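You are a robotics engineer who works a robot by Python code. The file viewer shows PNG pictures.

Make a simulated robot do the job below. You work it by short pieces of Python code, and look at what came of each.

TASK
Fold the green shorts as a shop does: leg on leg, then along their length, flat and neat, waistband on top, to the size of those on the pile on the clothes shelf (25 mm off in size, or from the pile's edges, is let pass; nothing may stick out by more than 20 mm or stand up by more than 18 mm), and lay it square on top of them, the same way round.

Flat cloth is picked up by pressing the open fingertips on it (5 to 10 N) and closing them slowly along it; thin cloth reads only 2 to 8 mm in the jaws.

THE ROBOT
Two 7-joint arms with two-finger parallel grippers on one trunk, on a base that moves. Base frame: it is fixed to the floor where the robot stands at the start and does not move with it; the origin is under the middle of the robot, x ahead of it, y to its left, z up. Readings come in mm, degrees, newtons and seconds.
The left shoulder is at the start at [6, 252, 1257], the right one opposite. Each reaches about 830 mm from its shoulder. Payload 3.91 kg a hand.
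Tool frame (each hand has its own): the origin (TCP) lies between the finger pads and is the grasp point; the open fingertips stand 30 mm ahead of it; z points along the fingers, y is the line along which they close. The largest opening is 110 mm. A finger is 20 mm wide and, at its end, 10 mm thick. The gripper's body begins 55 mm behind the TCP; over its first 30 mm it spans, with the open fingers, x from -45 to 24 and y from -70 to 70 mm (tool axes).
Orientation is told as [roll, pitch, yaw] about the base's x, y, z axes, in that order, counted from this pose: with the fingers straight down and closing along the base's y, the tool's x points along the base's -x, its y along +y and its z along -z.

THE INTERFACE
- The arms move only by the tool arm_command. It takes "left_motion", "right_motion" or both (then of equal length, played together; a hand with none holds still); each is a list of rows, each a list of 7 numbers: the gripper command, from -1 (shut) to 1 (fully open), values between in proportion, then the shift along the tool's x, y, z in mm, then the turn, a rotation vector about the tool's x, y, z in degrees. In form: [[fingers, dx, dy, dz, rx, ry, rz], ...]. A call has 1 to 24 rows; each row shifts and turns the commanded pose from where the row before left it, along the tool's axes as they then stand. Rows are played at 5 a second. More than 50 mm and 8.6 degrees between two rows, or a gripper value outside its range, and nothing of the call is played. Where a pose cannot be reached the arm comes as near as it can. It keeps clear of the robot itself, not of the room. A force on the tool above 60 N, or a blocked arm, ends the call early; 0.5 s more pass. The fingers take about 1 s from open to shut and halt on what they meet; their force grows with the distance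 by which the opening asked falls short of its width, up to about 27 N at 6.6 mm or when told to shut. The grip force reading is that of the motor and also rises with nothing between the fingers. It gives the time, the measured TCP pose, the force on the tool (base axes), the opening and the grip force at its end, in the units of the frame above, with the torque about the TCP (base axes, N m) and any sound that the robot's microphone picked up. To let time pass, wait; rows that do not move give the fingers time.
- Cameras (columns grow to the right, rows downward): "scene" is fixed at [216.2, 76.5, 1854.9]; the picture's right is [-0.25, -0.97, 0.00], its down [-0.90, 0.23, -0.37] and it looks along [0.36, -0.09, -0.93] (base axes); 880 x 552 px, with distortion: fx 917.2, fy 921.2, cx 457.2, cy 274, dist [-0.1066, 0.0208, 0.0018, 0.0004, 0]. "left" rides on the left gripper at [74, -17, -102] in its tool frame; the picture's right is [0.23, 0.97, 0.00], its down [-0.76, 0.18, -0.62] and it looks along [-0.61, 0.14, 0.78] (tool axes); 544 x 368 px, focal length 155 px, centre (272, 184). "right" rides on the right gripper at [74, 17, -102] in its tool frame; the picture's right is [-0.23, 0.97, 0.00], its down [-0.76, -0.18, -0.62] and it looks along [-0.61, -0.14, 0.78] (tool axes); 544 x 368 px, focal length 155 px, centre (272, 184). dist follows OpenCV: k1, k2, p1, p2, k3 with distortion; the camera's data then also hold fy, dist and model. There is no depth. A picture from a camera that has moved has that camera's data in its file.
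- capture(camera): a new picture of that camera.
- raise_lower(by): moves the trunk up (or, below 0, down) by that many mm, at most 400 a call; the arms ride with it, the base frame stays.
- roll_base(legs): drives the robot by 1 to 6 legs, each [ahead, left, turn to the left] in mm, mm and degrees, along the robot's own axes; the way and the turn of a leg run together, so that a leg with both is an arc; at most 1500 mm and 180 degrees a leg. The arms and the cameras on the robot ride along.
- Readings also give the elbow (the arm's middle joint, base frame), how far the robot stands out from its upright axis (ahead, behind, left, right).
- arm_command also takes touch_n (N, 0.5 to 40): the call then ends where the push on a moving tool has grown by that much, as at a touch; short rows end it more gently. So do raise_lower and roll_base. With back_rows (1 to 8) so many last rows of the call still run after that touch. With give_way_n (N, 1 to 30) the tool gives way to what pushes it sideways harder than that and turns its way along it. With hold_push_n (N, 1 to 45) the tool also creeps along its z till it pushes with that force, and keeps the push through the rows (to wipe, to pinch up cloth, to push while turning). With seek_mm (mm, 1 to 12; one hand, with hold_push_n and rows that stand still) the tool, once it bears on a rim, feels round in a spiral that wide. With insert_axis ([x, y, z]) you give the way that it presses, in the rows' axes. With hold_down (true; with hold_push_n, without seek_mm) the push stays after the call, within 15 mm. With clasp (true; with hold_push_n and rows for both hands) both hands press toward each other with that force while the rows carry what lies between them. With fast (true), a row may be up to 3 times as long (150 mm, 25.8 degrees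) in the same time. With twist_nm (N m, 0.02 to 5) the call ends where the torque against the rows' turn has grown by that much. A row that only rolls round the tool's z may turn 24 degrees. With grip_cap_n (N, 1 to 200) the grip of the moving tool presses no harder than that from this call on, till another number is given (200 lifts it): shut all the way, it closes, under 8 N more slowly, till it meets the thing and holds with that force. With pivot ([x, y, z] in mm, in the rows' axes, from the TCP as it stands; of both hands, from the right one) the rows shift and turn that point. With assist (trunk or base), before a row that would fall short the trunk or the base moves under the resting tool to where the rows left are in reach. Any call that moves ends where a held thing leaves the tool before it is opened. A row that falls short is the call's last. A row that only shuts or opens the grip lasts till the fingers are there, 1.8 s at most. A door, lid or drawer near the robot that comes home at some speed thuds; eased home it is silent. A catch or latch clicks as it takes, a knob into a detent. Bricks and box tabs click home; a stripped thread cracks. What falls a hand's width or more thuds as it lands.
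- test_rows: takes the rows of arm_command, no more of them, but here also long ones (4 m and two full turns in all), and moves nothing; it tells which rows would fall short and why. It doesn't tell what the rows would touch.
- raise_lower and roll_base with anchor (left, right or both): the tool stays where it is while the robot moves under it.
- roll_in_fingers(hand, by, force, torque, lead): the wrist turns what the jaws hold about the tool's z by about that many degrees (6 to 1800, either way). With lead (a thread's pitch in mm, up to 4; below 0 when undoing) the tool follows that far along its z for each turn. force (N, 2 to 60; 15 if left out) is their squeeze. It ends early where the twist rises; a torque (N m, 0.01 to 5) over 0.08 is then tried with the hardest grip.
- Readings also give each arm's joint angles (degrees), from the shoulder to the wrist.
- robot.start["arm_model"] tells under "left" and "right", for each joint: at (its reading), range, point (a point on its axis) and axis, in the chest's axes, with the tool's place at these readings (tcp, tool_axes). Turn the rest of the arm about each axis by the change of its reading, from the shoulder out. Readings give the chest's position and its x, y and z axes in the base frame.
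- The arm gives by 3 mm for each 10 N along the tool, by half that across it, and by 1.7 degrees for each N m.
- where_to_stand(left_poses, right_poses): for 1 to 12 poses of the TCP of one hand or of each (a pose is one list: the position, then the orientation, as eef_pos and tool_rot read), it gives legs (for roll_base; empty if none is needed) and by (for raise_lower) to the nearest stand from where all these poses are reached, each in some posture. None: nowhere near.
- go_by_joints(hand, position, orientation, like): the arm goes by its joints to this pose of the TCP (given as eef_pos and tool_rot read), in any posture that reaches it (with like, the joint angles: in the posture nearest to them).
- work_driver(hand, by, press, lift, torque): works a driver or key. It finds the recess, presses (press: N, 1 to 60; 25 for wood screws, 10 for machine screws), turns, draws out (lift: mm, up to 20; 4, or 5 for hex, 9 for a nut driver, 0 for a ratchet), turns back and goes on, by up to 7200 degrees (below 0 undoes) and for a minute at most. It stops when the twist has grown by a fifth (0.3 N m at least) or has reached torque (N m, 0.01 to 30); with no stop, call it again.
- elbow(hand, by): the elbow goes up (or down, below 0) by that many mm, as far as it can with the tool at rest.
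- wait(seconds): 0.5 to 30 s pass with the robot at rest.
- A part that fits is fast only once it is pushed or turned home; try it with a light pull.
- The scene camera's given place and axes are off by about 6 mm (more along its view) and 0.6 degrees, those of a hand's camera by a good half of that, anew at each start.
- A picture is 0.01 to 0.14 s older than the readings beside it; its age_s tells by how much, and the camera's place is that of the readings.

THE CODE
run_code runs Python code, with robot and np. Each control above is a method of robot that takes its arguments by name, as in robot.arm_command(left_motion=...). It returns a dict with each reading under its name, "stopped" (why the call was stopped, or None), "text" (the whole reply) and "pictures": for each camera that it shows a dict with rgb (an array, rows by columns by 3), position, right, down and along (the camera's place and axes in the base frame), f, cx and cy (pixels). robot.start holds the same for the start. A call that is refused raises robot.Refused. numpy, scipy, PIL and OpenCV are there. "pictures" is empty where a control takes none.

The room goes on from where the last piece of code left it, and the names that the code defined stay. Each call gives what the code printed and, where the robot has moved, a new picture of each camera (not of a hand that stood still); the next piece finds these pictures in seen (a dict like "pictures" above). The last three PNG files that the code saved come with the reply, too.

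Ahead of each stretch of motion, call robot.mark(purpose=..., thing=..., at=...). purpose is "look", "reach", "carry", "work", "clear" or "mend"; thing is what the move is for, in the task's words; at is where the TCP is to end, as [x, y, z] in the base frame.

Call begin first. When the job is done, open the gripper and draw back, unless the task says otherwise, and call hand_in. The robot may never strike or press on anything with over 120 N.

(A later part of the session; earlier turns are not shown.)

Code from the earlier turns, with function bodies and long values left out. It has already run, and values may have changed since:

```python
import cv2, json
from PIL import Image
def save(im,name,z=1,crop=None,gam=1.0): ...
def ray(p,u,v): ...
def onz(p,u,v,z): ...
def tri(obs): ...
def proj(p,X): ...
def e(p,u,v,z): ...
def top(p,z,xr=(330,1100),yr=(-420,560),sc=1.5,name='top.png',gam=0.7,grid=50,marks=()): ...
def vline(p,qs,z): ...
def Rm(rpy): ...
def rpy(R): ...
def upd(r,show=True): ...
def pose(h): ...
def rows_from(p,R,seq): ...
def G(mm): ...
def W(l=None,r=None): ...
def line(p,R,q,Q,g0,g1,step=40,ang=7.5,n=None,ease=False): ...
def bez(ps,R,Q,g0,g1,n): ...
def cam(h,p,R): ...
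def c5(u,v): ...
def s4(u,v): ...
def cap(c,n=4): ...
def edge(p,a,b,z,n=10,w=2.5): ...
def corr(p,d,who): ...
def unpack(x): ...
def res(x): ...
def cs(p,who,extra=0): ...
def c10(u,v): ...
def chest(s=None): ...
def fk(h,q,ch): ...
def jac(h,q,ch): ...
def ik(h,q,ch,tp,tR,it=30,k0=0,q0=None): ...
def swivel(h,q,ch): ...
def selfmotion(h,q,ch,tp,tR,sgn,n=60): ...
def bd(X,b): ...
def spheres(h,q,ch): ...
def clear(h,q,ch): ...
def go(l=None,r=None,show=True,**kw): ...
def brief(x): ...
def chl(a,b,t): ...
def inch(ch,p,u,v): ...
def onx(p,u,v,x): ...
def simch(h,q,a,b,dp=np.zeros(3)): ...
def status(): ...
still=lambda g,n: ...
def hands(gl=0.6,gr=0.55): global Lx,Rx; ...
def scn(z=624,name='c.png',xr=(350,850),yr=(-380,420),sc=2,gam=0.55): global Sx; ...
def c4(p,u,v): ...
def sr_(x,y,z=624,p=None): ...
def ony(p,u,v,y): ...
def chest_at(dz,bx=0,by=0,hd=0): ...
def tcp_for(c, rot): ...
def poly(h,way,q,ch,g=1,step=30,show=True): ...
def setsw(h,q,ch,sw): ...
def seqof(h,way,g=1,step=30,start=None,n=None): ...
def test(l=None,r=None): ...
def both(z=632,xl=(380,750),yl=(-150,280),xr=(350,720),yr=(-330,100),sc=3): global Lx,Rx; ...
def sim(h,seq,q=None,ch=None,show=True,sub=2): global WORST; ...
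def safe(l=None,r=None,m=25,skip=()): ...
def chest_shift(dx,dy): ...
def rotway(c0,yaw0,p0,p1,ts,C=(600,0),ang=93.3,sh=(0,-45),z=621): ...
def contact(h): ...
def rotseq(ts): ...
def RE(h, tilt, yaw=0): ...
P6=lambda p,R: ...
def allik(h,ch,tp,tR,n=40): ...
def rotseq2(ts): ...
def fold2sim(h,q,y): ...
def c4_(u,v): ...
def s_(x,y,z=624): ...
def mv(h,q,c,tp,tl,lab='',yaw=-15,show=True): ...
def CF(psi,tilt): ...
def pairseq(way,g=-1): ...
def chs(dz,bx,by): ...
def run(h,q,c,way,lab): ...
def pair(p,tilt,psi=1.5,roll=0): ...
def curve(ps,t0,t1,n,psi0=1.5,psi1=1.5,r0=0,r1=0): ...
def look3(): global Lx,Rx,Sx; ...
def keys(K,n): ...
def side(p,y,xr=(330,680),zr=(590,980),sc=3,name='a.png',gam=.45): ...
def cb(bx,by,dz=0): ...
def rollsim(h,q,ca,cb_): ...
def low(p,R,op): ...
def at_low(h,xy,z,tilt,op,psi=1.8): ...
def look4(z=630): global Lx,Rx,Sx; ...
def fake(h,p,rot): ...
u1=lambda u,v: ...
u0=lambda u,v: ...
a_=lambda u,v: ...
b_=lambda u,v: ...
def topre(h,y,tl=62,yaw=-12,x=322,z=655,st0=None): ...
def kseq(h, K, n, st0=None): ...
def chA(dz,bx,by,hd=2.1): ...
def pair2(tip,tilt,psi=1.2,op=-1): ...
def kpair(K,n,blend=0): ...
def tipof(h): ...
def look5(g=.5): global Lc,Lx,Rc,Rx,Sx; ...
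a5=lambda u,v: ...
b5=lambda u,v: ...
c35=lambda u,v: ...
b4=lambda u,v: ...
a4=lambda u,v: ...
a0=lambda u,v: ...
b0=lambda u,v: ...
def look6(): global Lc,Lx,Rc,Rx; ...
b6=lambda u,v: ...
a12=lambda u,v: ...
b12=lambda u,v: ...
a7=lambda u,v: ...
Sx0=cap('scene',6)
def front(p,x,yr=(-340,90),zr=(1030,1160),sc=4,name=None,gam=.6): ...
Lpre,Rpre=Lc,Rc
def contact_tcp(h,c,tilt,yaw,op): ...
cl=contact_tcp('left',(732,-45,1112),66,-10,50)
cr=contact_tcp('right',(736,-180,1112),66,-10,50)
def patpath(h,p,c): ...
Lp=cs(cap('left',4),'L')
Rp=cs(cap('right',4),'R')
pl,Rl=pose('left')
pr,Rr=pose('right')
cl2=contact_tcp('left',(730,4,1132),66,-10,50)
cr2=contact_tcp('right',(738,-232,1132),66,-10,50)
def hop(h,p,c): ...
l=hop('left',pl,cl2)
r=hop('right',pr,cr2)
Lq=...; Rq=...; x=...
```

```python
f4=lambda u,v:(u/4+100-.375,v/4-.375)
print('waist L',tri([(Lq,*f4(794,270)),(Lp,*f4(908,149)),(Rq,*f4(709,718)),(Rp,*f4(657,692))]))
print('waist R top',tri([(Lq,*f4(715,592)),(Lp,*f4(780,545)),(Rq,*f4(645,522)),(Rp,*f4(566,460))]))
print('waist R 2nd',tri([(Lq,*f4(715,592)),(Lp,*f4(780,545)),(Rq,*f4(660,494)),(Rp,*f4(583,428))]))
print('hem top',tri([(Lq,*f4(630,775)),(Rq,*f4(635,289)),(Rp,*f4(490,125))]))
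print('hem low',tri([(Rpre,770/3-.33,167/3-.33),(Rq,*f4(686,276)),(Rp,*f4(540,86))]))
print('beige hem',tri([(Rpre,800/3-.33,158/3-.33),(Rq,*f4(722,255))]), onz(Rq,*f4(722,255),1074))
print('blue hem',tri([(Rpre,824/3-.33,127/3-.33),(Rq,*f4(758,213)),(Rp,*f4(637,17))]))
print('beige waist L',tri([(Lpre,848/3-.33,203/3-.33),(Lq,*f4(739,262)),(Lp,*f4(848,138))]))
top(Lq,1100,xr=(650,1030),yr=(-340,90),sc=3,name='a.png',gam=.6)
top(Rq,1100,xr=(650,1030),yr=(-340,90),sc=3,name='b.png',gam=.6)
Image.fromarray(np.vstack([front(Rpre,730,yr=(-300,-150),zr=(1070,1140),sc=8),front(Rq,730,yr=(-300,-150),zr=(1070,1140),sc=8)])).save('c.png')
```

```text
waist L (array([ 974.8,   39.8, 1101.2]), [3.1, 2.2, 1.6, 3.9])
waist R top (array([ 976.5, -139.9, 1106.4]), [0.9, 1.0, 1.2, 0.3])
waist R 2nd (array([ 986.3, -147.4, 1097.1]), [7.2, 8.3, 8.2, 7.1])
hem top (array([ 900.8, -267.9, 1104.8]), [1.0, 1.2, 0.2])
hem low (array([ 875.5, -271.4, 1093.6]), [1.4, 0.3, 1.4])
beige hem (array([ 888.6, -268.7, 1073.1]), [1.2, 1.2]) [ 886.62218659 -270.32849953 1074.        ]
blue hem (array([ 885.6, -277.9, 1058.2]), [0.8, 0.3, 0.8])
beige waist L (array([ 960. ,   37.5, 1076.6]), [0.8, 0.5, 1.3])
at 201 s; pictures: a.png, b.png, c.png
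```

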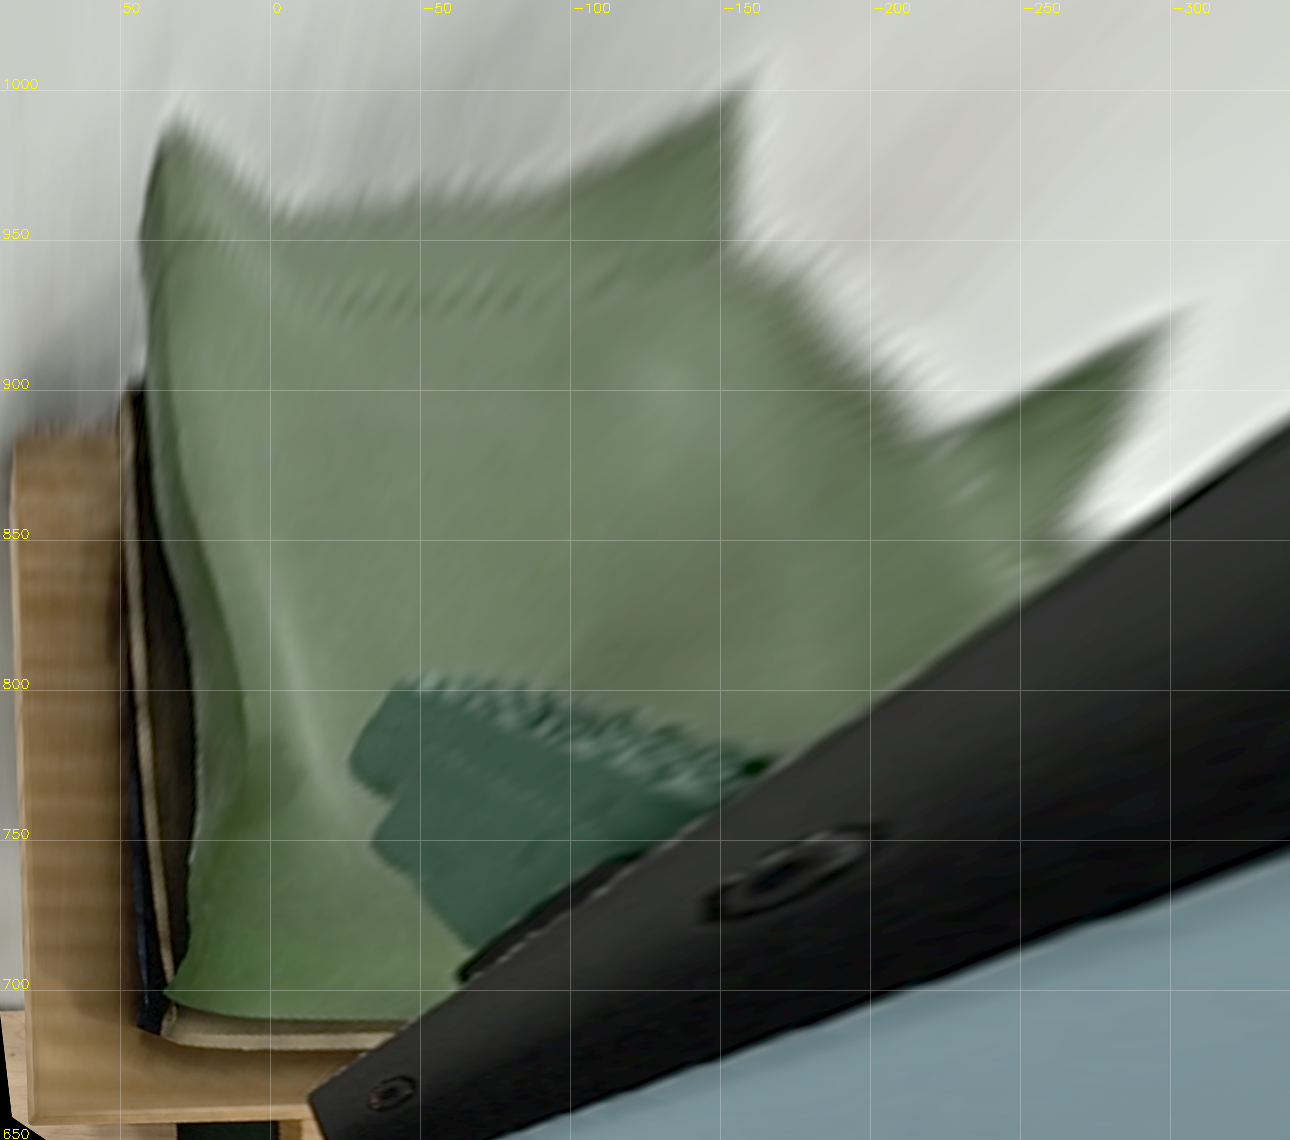

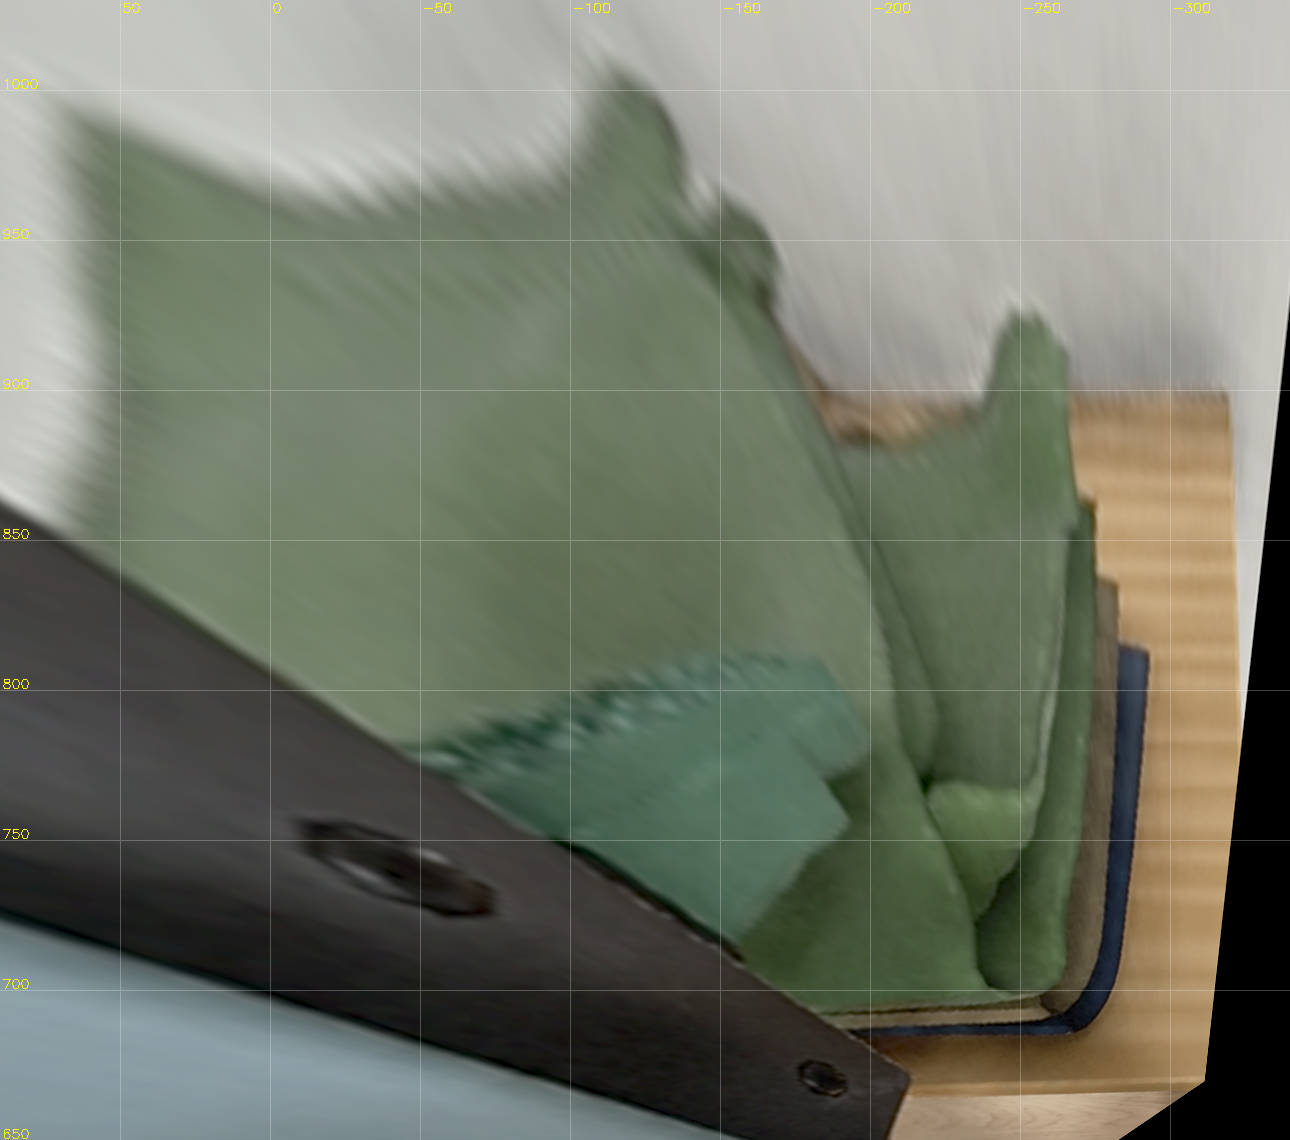

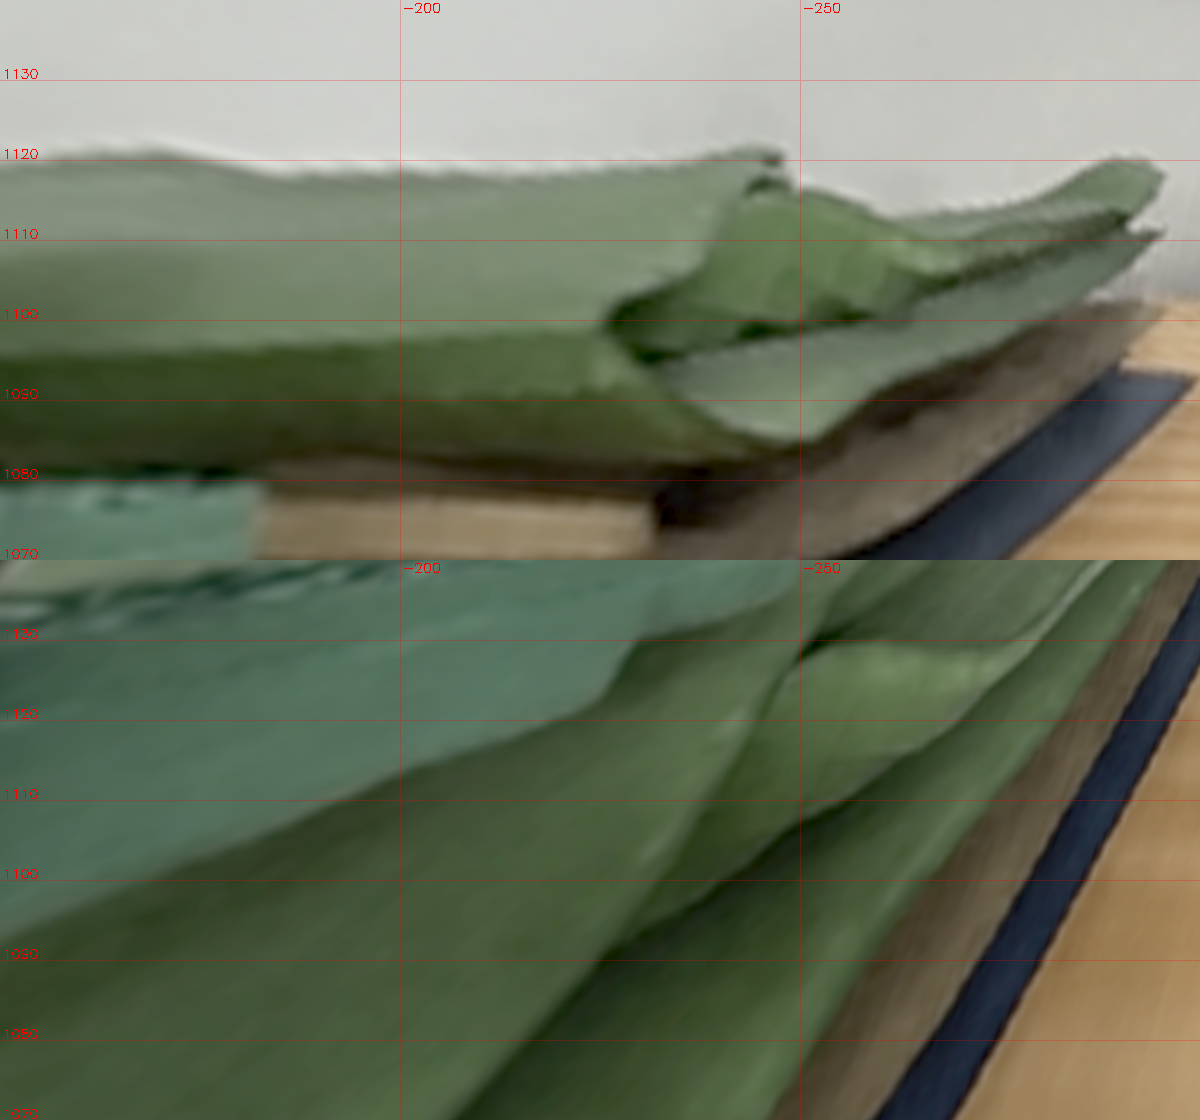

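```python
pl,Rl=pose('left');pr,Rr=pose('right')
el=np.array([592,45,1112.]);er=np.array([604,-262,1112.])
def out(h,p,e):
    K=[[0,*p,66,-10,50],[0.35,p[0]-62,p[1]*.7+e[1]*.3,p[2]+3,70,-10,54],[0.65,e[0]+18,p[1]*.25+e[1]*.75,p[2]-16,75,-10,85],[1,*e,79,-10,110]]
    return kseq(h,K,8)
l=out('left',pl,el);r=out('right',pr,er)
for a,b in zip(l,r): print(round(a[0],2),low(a[1],a[2],(a[0]+1)*55).round(0),low(b[1],b[2],(b[0]+1)*55).round(0))
print(safe(l,r,skip=('pile',)))
```

```text
-0.08 [ 711.   17. 1132.] [ 717. -243. 1131.]
-0.05 [ 690.   21. 1132.] [ 696. -246. 1132.]
-0.0 [ 669.   26. 1131.] [ 677. -249. 1131.]
0.22 [ 647.   33. 1120.] [ 657. -254. 1119.]
0.5 [ 629.   40. 1103.] [ 641. -259. 1102.]
0.69 [ 619.   44. 1086.] [ 632. -263. 1085.]
0.86 [ 613.   47. 1065.] [ 625. -265. 1065.]
1.0 [ 610.   50. 1042.] [ 622. -267. 1042.]
left err 0.0 lim (9, 4, 7) q [ 71.  30. -38. 135.   7. -82. -44.] elbow [335. 300. 946.] sw 45 {'frame': (49, 'elbow', 7), 'lwall': (58, 'elbow', 7)}
right err 0.0 lim (8, 4, 7) q [ 78.  40. -45. 136.   9. -82. -33.] elbow [ 361. -553.  989.] sw 57 {}
every row is in reach
True
at 201 s; pictures: scene
```

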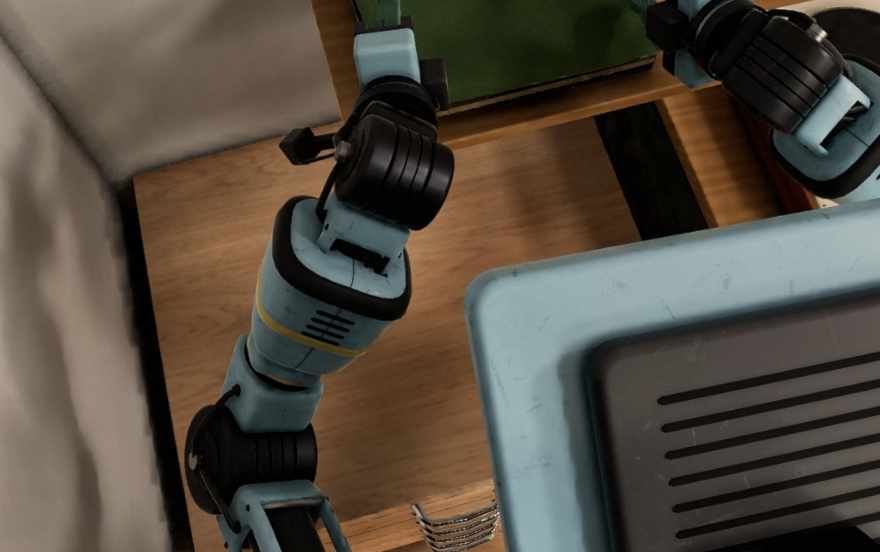

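```python
el=np.array([600,14,1112.]);er=np.array([608,-250,1112.])
l=out('left',pl,el);r=out('right',pr,er)
if safe(l,r,m=45,skip=('pile',)):
    robot.mark(purpose='clear',thing='green shorts',at=[float(v) for v in el])
    x=go(l,r)
    Lx=cap('left',8);Rx=cap('right',8);Lc=cs(Lx,'L');Rc=cs(Rx,'R');Sc=cs(cap('scene',4),'S')
    print(Lc['position'],Rc['position'])
    Image.fromarray(np.vstack([front(Lc,735),front(Rc,735)])).save('a.png')
    top(Sc,1100,xr=(640,860),yr=(-340,90),sc=4,name='b.png',gam=.6)
```

```text
left err 0.0 lim (12, 4, 7) q [ 74.  25. -42. 132.   4. -84. -43.] elbow [353. 275. 949.] sw 45 {}
right err 0.0 lim (9, 4, 7) q [ 79.  38. -47. 135.   7. -83. -33.] elbow [ 370. -542.  989.] sw 57 {}
every row is in reach
stopped: None t 203.8
  left [600.6, 14.5, 1111.7] [79.1, -1.9, -99.8] F [0.1, 0.2, 0.7] open 109.9 grip 0.1 q [74.3, 25.6, -42.5, 131.7, 3.8, -83.6, -42.7] elbow [353.1, 275.1, 949.9]
  right [608.4, -250.1, 1111.4] [-79.4, -1.5, 99.9] F [0.8, 0.0, -0.4] open 109.9 grip 0.1 q [78.5, 38.1, -46.5, 134.7, 7.0, -82.6, -33.2] elbow [369.1, -542.0, 987.9]
  base [63.0, -112.3, 2.0] chest [105.5, -111.4, 1149.6] [0.8951, 0.0332, -0.4447] out [590.0, 290.0, 460.0, 520.0] trunk [-404.0, 110.0]
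   ["left joints allow a turn about the tool's z of: [220.0, -110.0]", "right joints allow a turn about the tool's z of: [150.0, -220.0]", 'stops so far: 1']
[ 509.59206822  106.70965341 1114.03308518] [ 523.08087383 -341.63544339 1113.4750493 ]
at 204 s; pictures: scene, right, left, a.png, b.png
```

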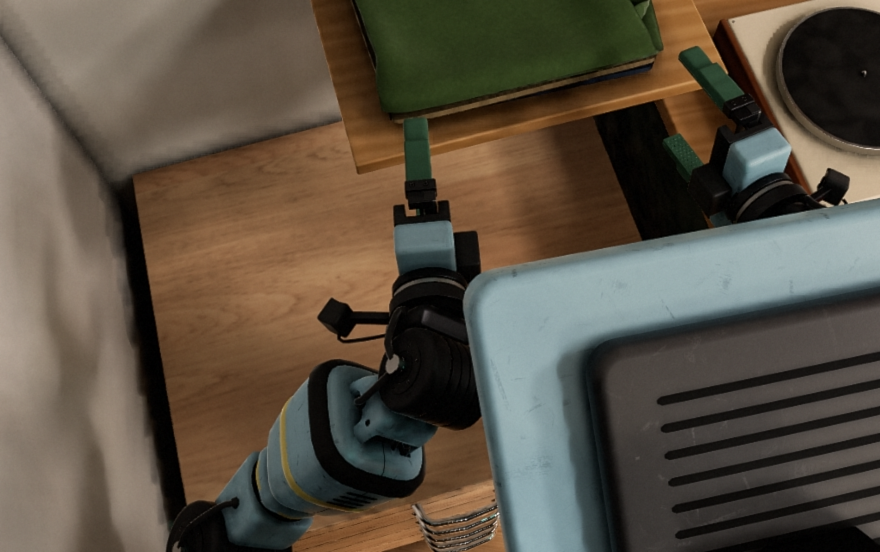

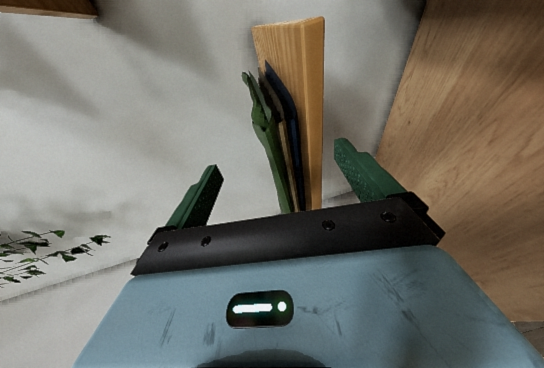

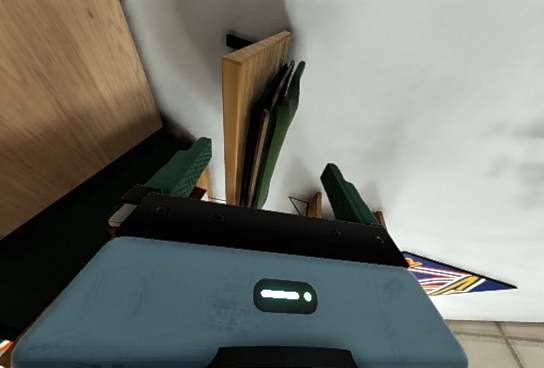

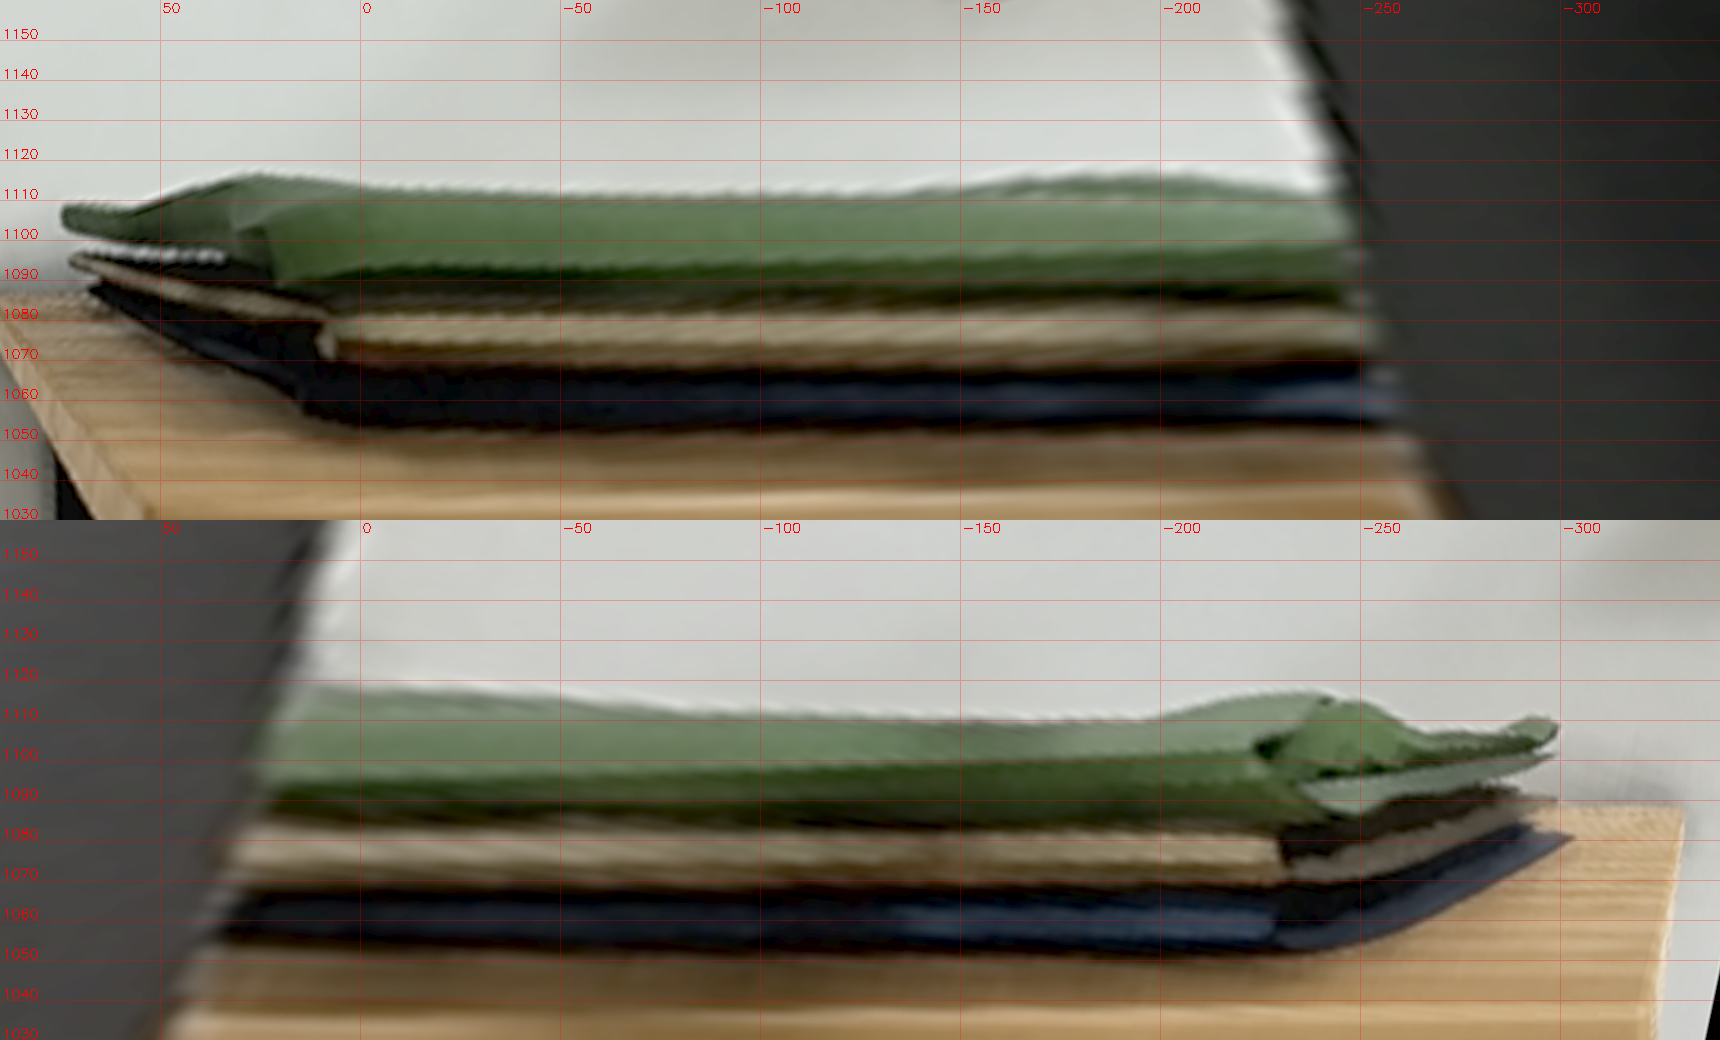

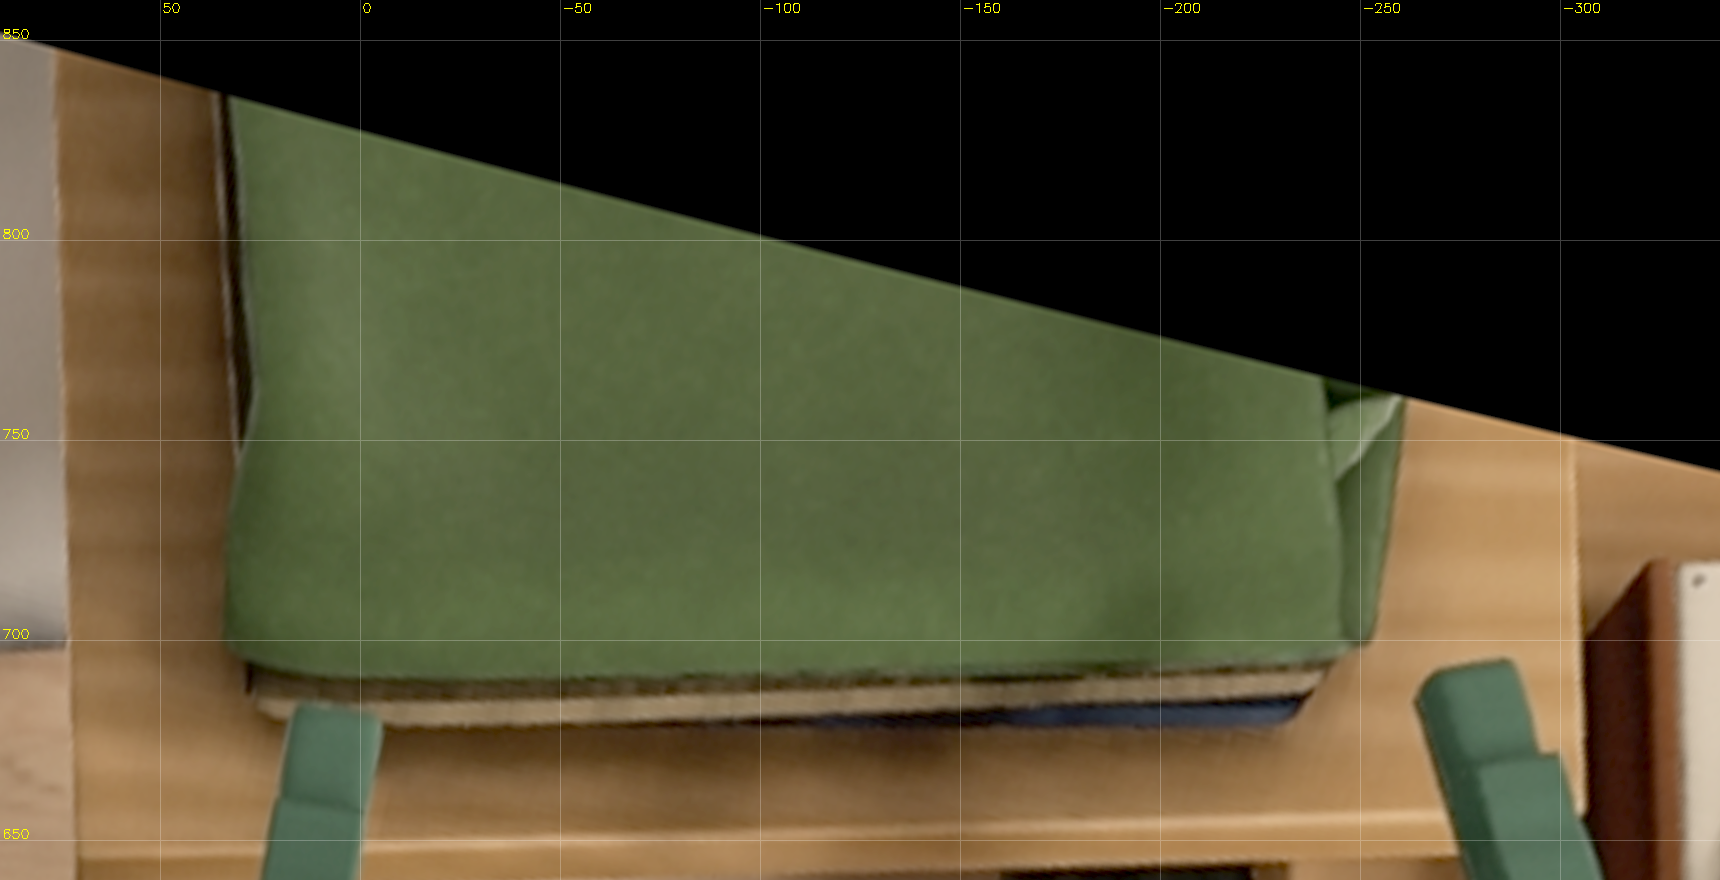

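```python
S1=cap('scene',8)
A=top(cs(Sx0,'S'),1105,xr=(660,850),yr=(-290,60),sc=3,name=None,gam=1,grid=0).astype(float)
B=top(cs(S1,'S'),1105,xr=(660,850),yr=(-290,60),sc=3,name=None,gam=1,grid=0).astype(float)
def enh(a):
    g=cv2.GaussianBlur(a[...,1],(0,0),3);m=np.median(g[200:450,200:800]);return np.clip(128+(g/m-1)*600,0,255).astype(np.uint8)
Image.fromarray(np.vstack([enh(A),enh(B)])).save('a.png')
def sil(p,x,ys):
    out=[]
    for y in ys:
        zs=np.arange(1135,1095,-.25);uv=proj(p,np.c_[np.full(len(zs),x),np.full(len(zs),y),zs]).astype(np.float32)
        v=cv2.remap(p['rgb'],uv[None,:,0],uv[None,:,1],cv2.INTER_LINEAR)[0].astype(float).mean(1)
        bg=np.median(v[:20]);fg=np.percentile(v,15);i=np.argmax(v<(bg+fg)/2);out.append(zs[i])
    return np.array(out)
ys=np.arange(70,-250,-10)
print('L',dict(zip(ys.tolist(),sil(Lc,735,ys).tolist())))
ys=np.arange(0,-300,-10)
print('R',dict(zip(ys.tolist(),sil(Rc,735,ys).tolist())))
Image.fromarray(np.vstack([front(Lpre,735,zr=(1070,1135)),front(Lc,735,zr=(1070,1135)),front(Rpre,735,zr=(1070,1135)),front(Rc,735,zr=(1070,1135))])).save('b.png')
```

```text
L {70: 1109.25, 60: 1108.0, 50: 1110.5, 40: 1113.25, 30: 1115.75, 20: 1115.75, 10: 1114.75, 0: 1113.5, -10: 1112.75, -20: 1112.25, -30: 1112.25, -40: 1111.75, -50: 1111.25, -60: 1111.25, -70: 1111.0, -80: 1111.25, -90: 1111.25, -100: 1111.5, -110: 1111.25, -120: 1111.0, -130: 1111.25, -140: 1112.5, -150: 1113.0, -160: 1114.25, -170: 1115.25, -180: 1116.25, -190: 1116.0, -200: 1116.0, -210: 1115.5, -220: 1114.25, -230: 1113.0, -240: 1135.0}
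R {0: 1117.75, -10: 1117.75, -20: 1117.0, -30: 1116.75, -40: 1115.75, -50: 1115.5, -60: 1113.75, -70: 1113.5, -80: 1112.0, -90: 1112.0, -100: 1111.75, -110: 1111.5, -120: 1111.0, -130: 1110.5, -140: 1110.0, -150: 1110.0, -160: 1109.75, -170: 1109.25, -180: 1109.75, -190: 1109.75, -200: 1110.5, -210: 1113.25, -220: 1115.25, -230: 1115.75, -240: 1116.25, -250: 1114.5, -260: 1109.75, -270: 1107.0, -280: 1106.75, -290: 1109.75}
at 204 s; pictures: a.png, b.png
```

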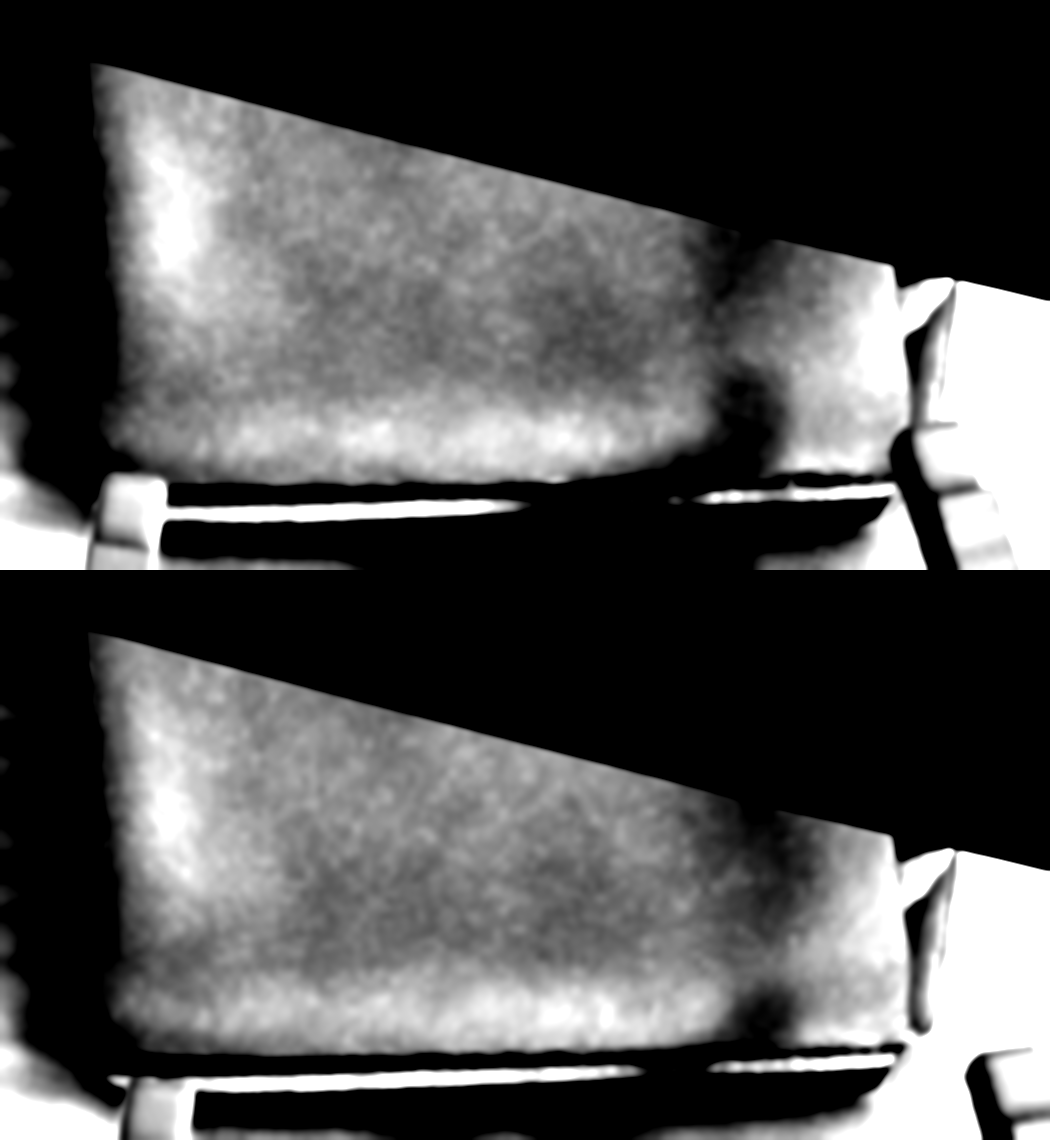

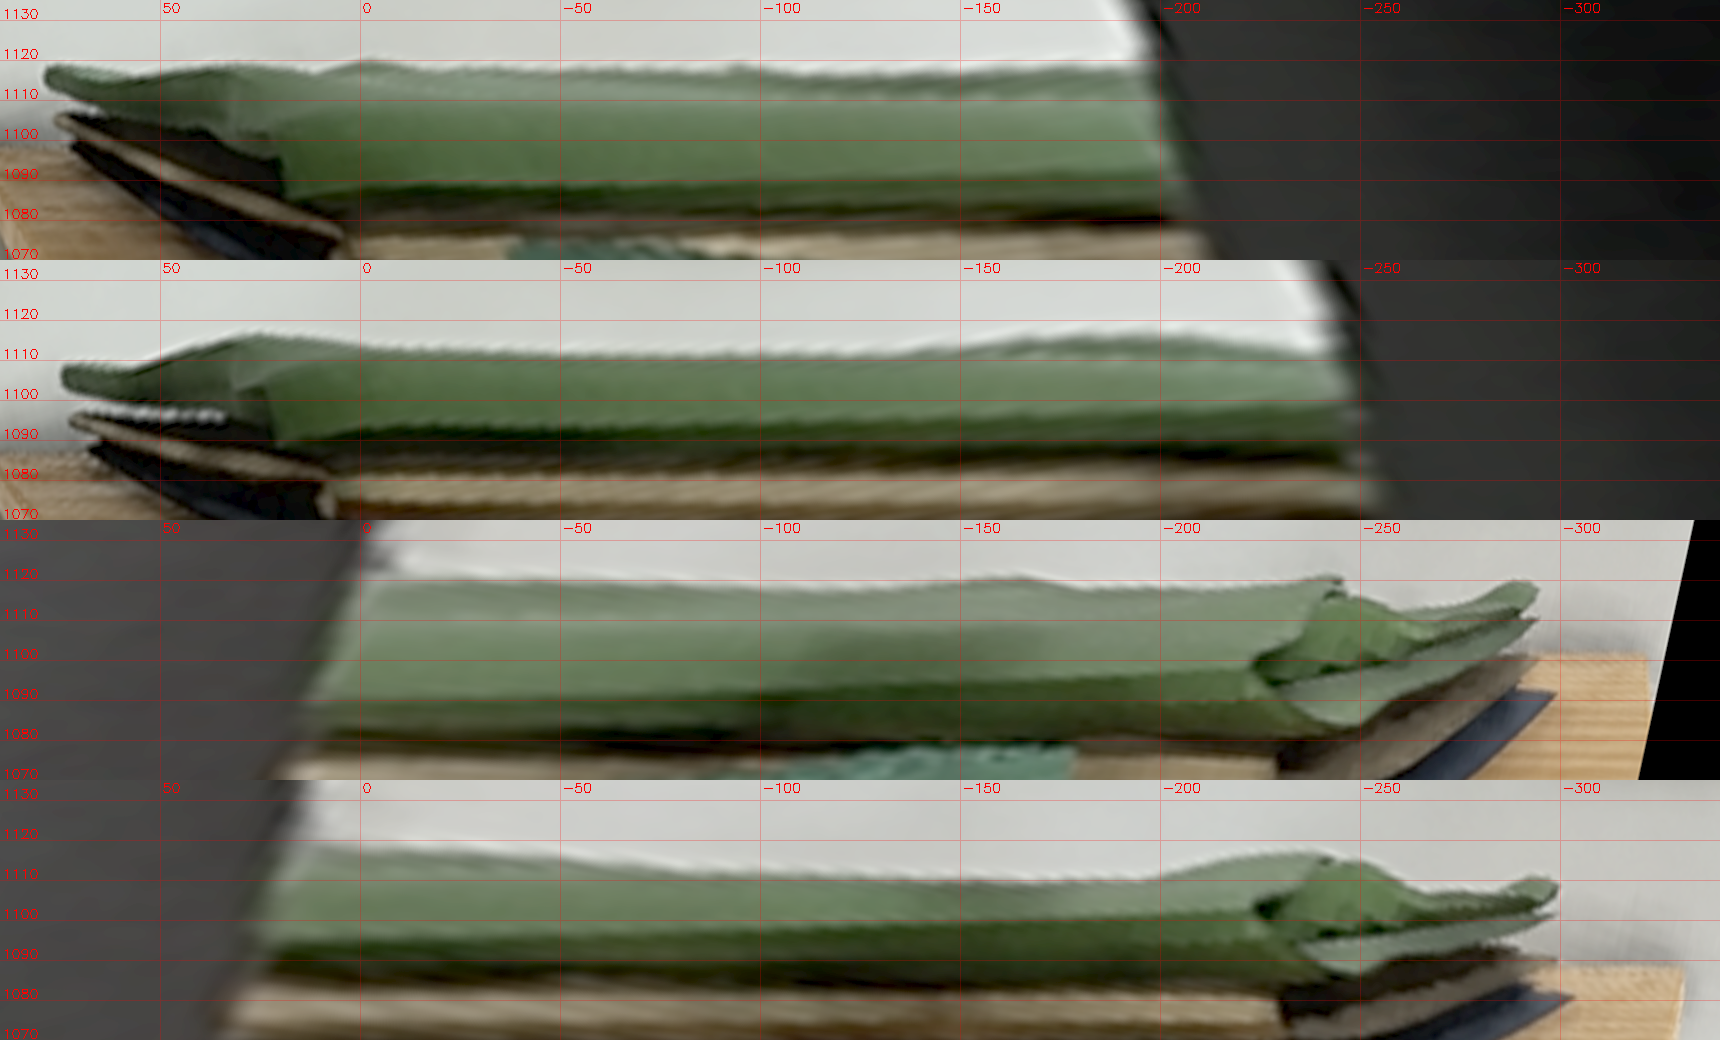

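```python
pl,_=pose('left')
robot.mark(purpose='clear',thing='green shorts',at=[float(pl[0]-90),float(pl[1]-3),float(pl[2])])
x=upd(robot.roll_base(legs=[[-90,0,0]]),False);brief(x)
Lc=cs(cap('left',6),'L');Rc=cs(cap('right',6),'R');Sc=cs(cap('scene',4),'S')
Image.fromarray(np.vstack([front(Lc,735),front(Rc,735)])).save('a.png')
top(Sc,1100,xr=(640,860),yr=(-340,90),sc=4,name='b.png',gam=.6)
```

```text
stopped: None t 205.3
  left [510.6, 11.5, 1112.1] [79.2, -1.9, -99.7] F [0.1, -0.1, 0.9] open 109.9 grip 0.1 q [74.3, 25.5, -42.5, 131.8, 3.7, -83.7, -42.7] elbow [264.1, 271.9, 950.1]
  right [518.8, -252.5, 1112.0] [-79.4, -1.5, 100.0] F [0.5, -0.3, -0.4] open 109.9 grip 0.0 q [78.5, 38.1, -46.5, 134.7, 7.0, -82.6, -33.2] elbow [281.0, -545.0, 988.1]
  base [-26.5, -121.1, 2.2] chest [15.7, -114.8, 1149.7] [0.8954, 0.0347, -0.444] out [590.0, 290.0, 450.0, 520.0] trunk [-404.0, 110.0]
   ['stops so far: 1']
at 205 s; pictures: scene, right, left, a.png, b.png
```

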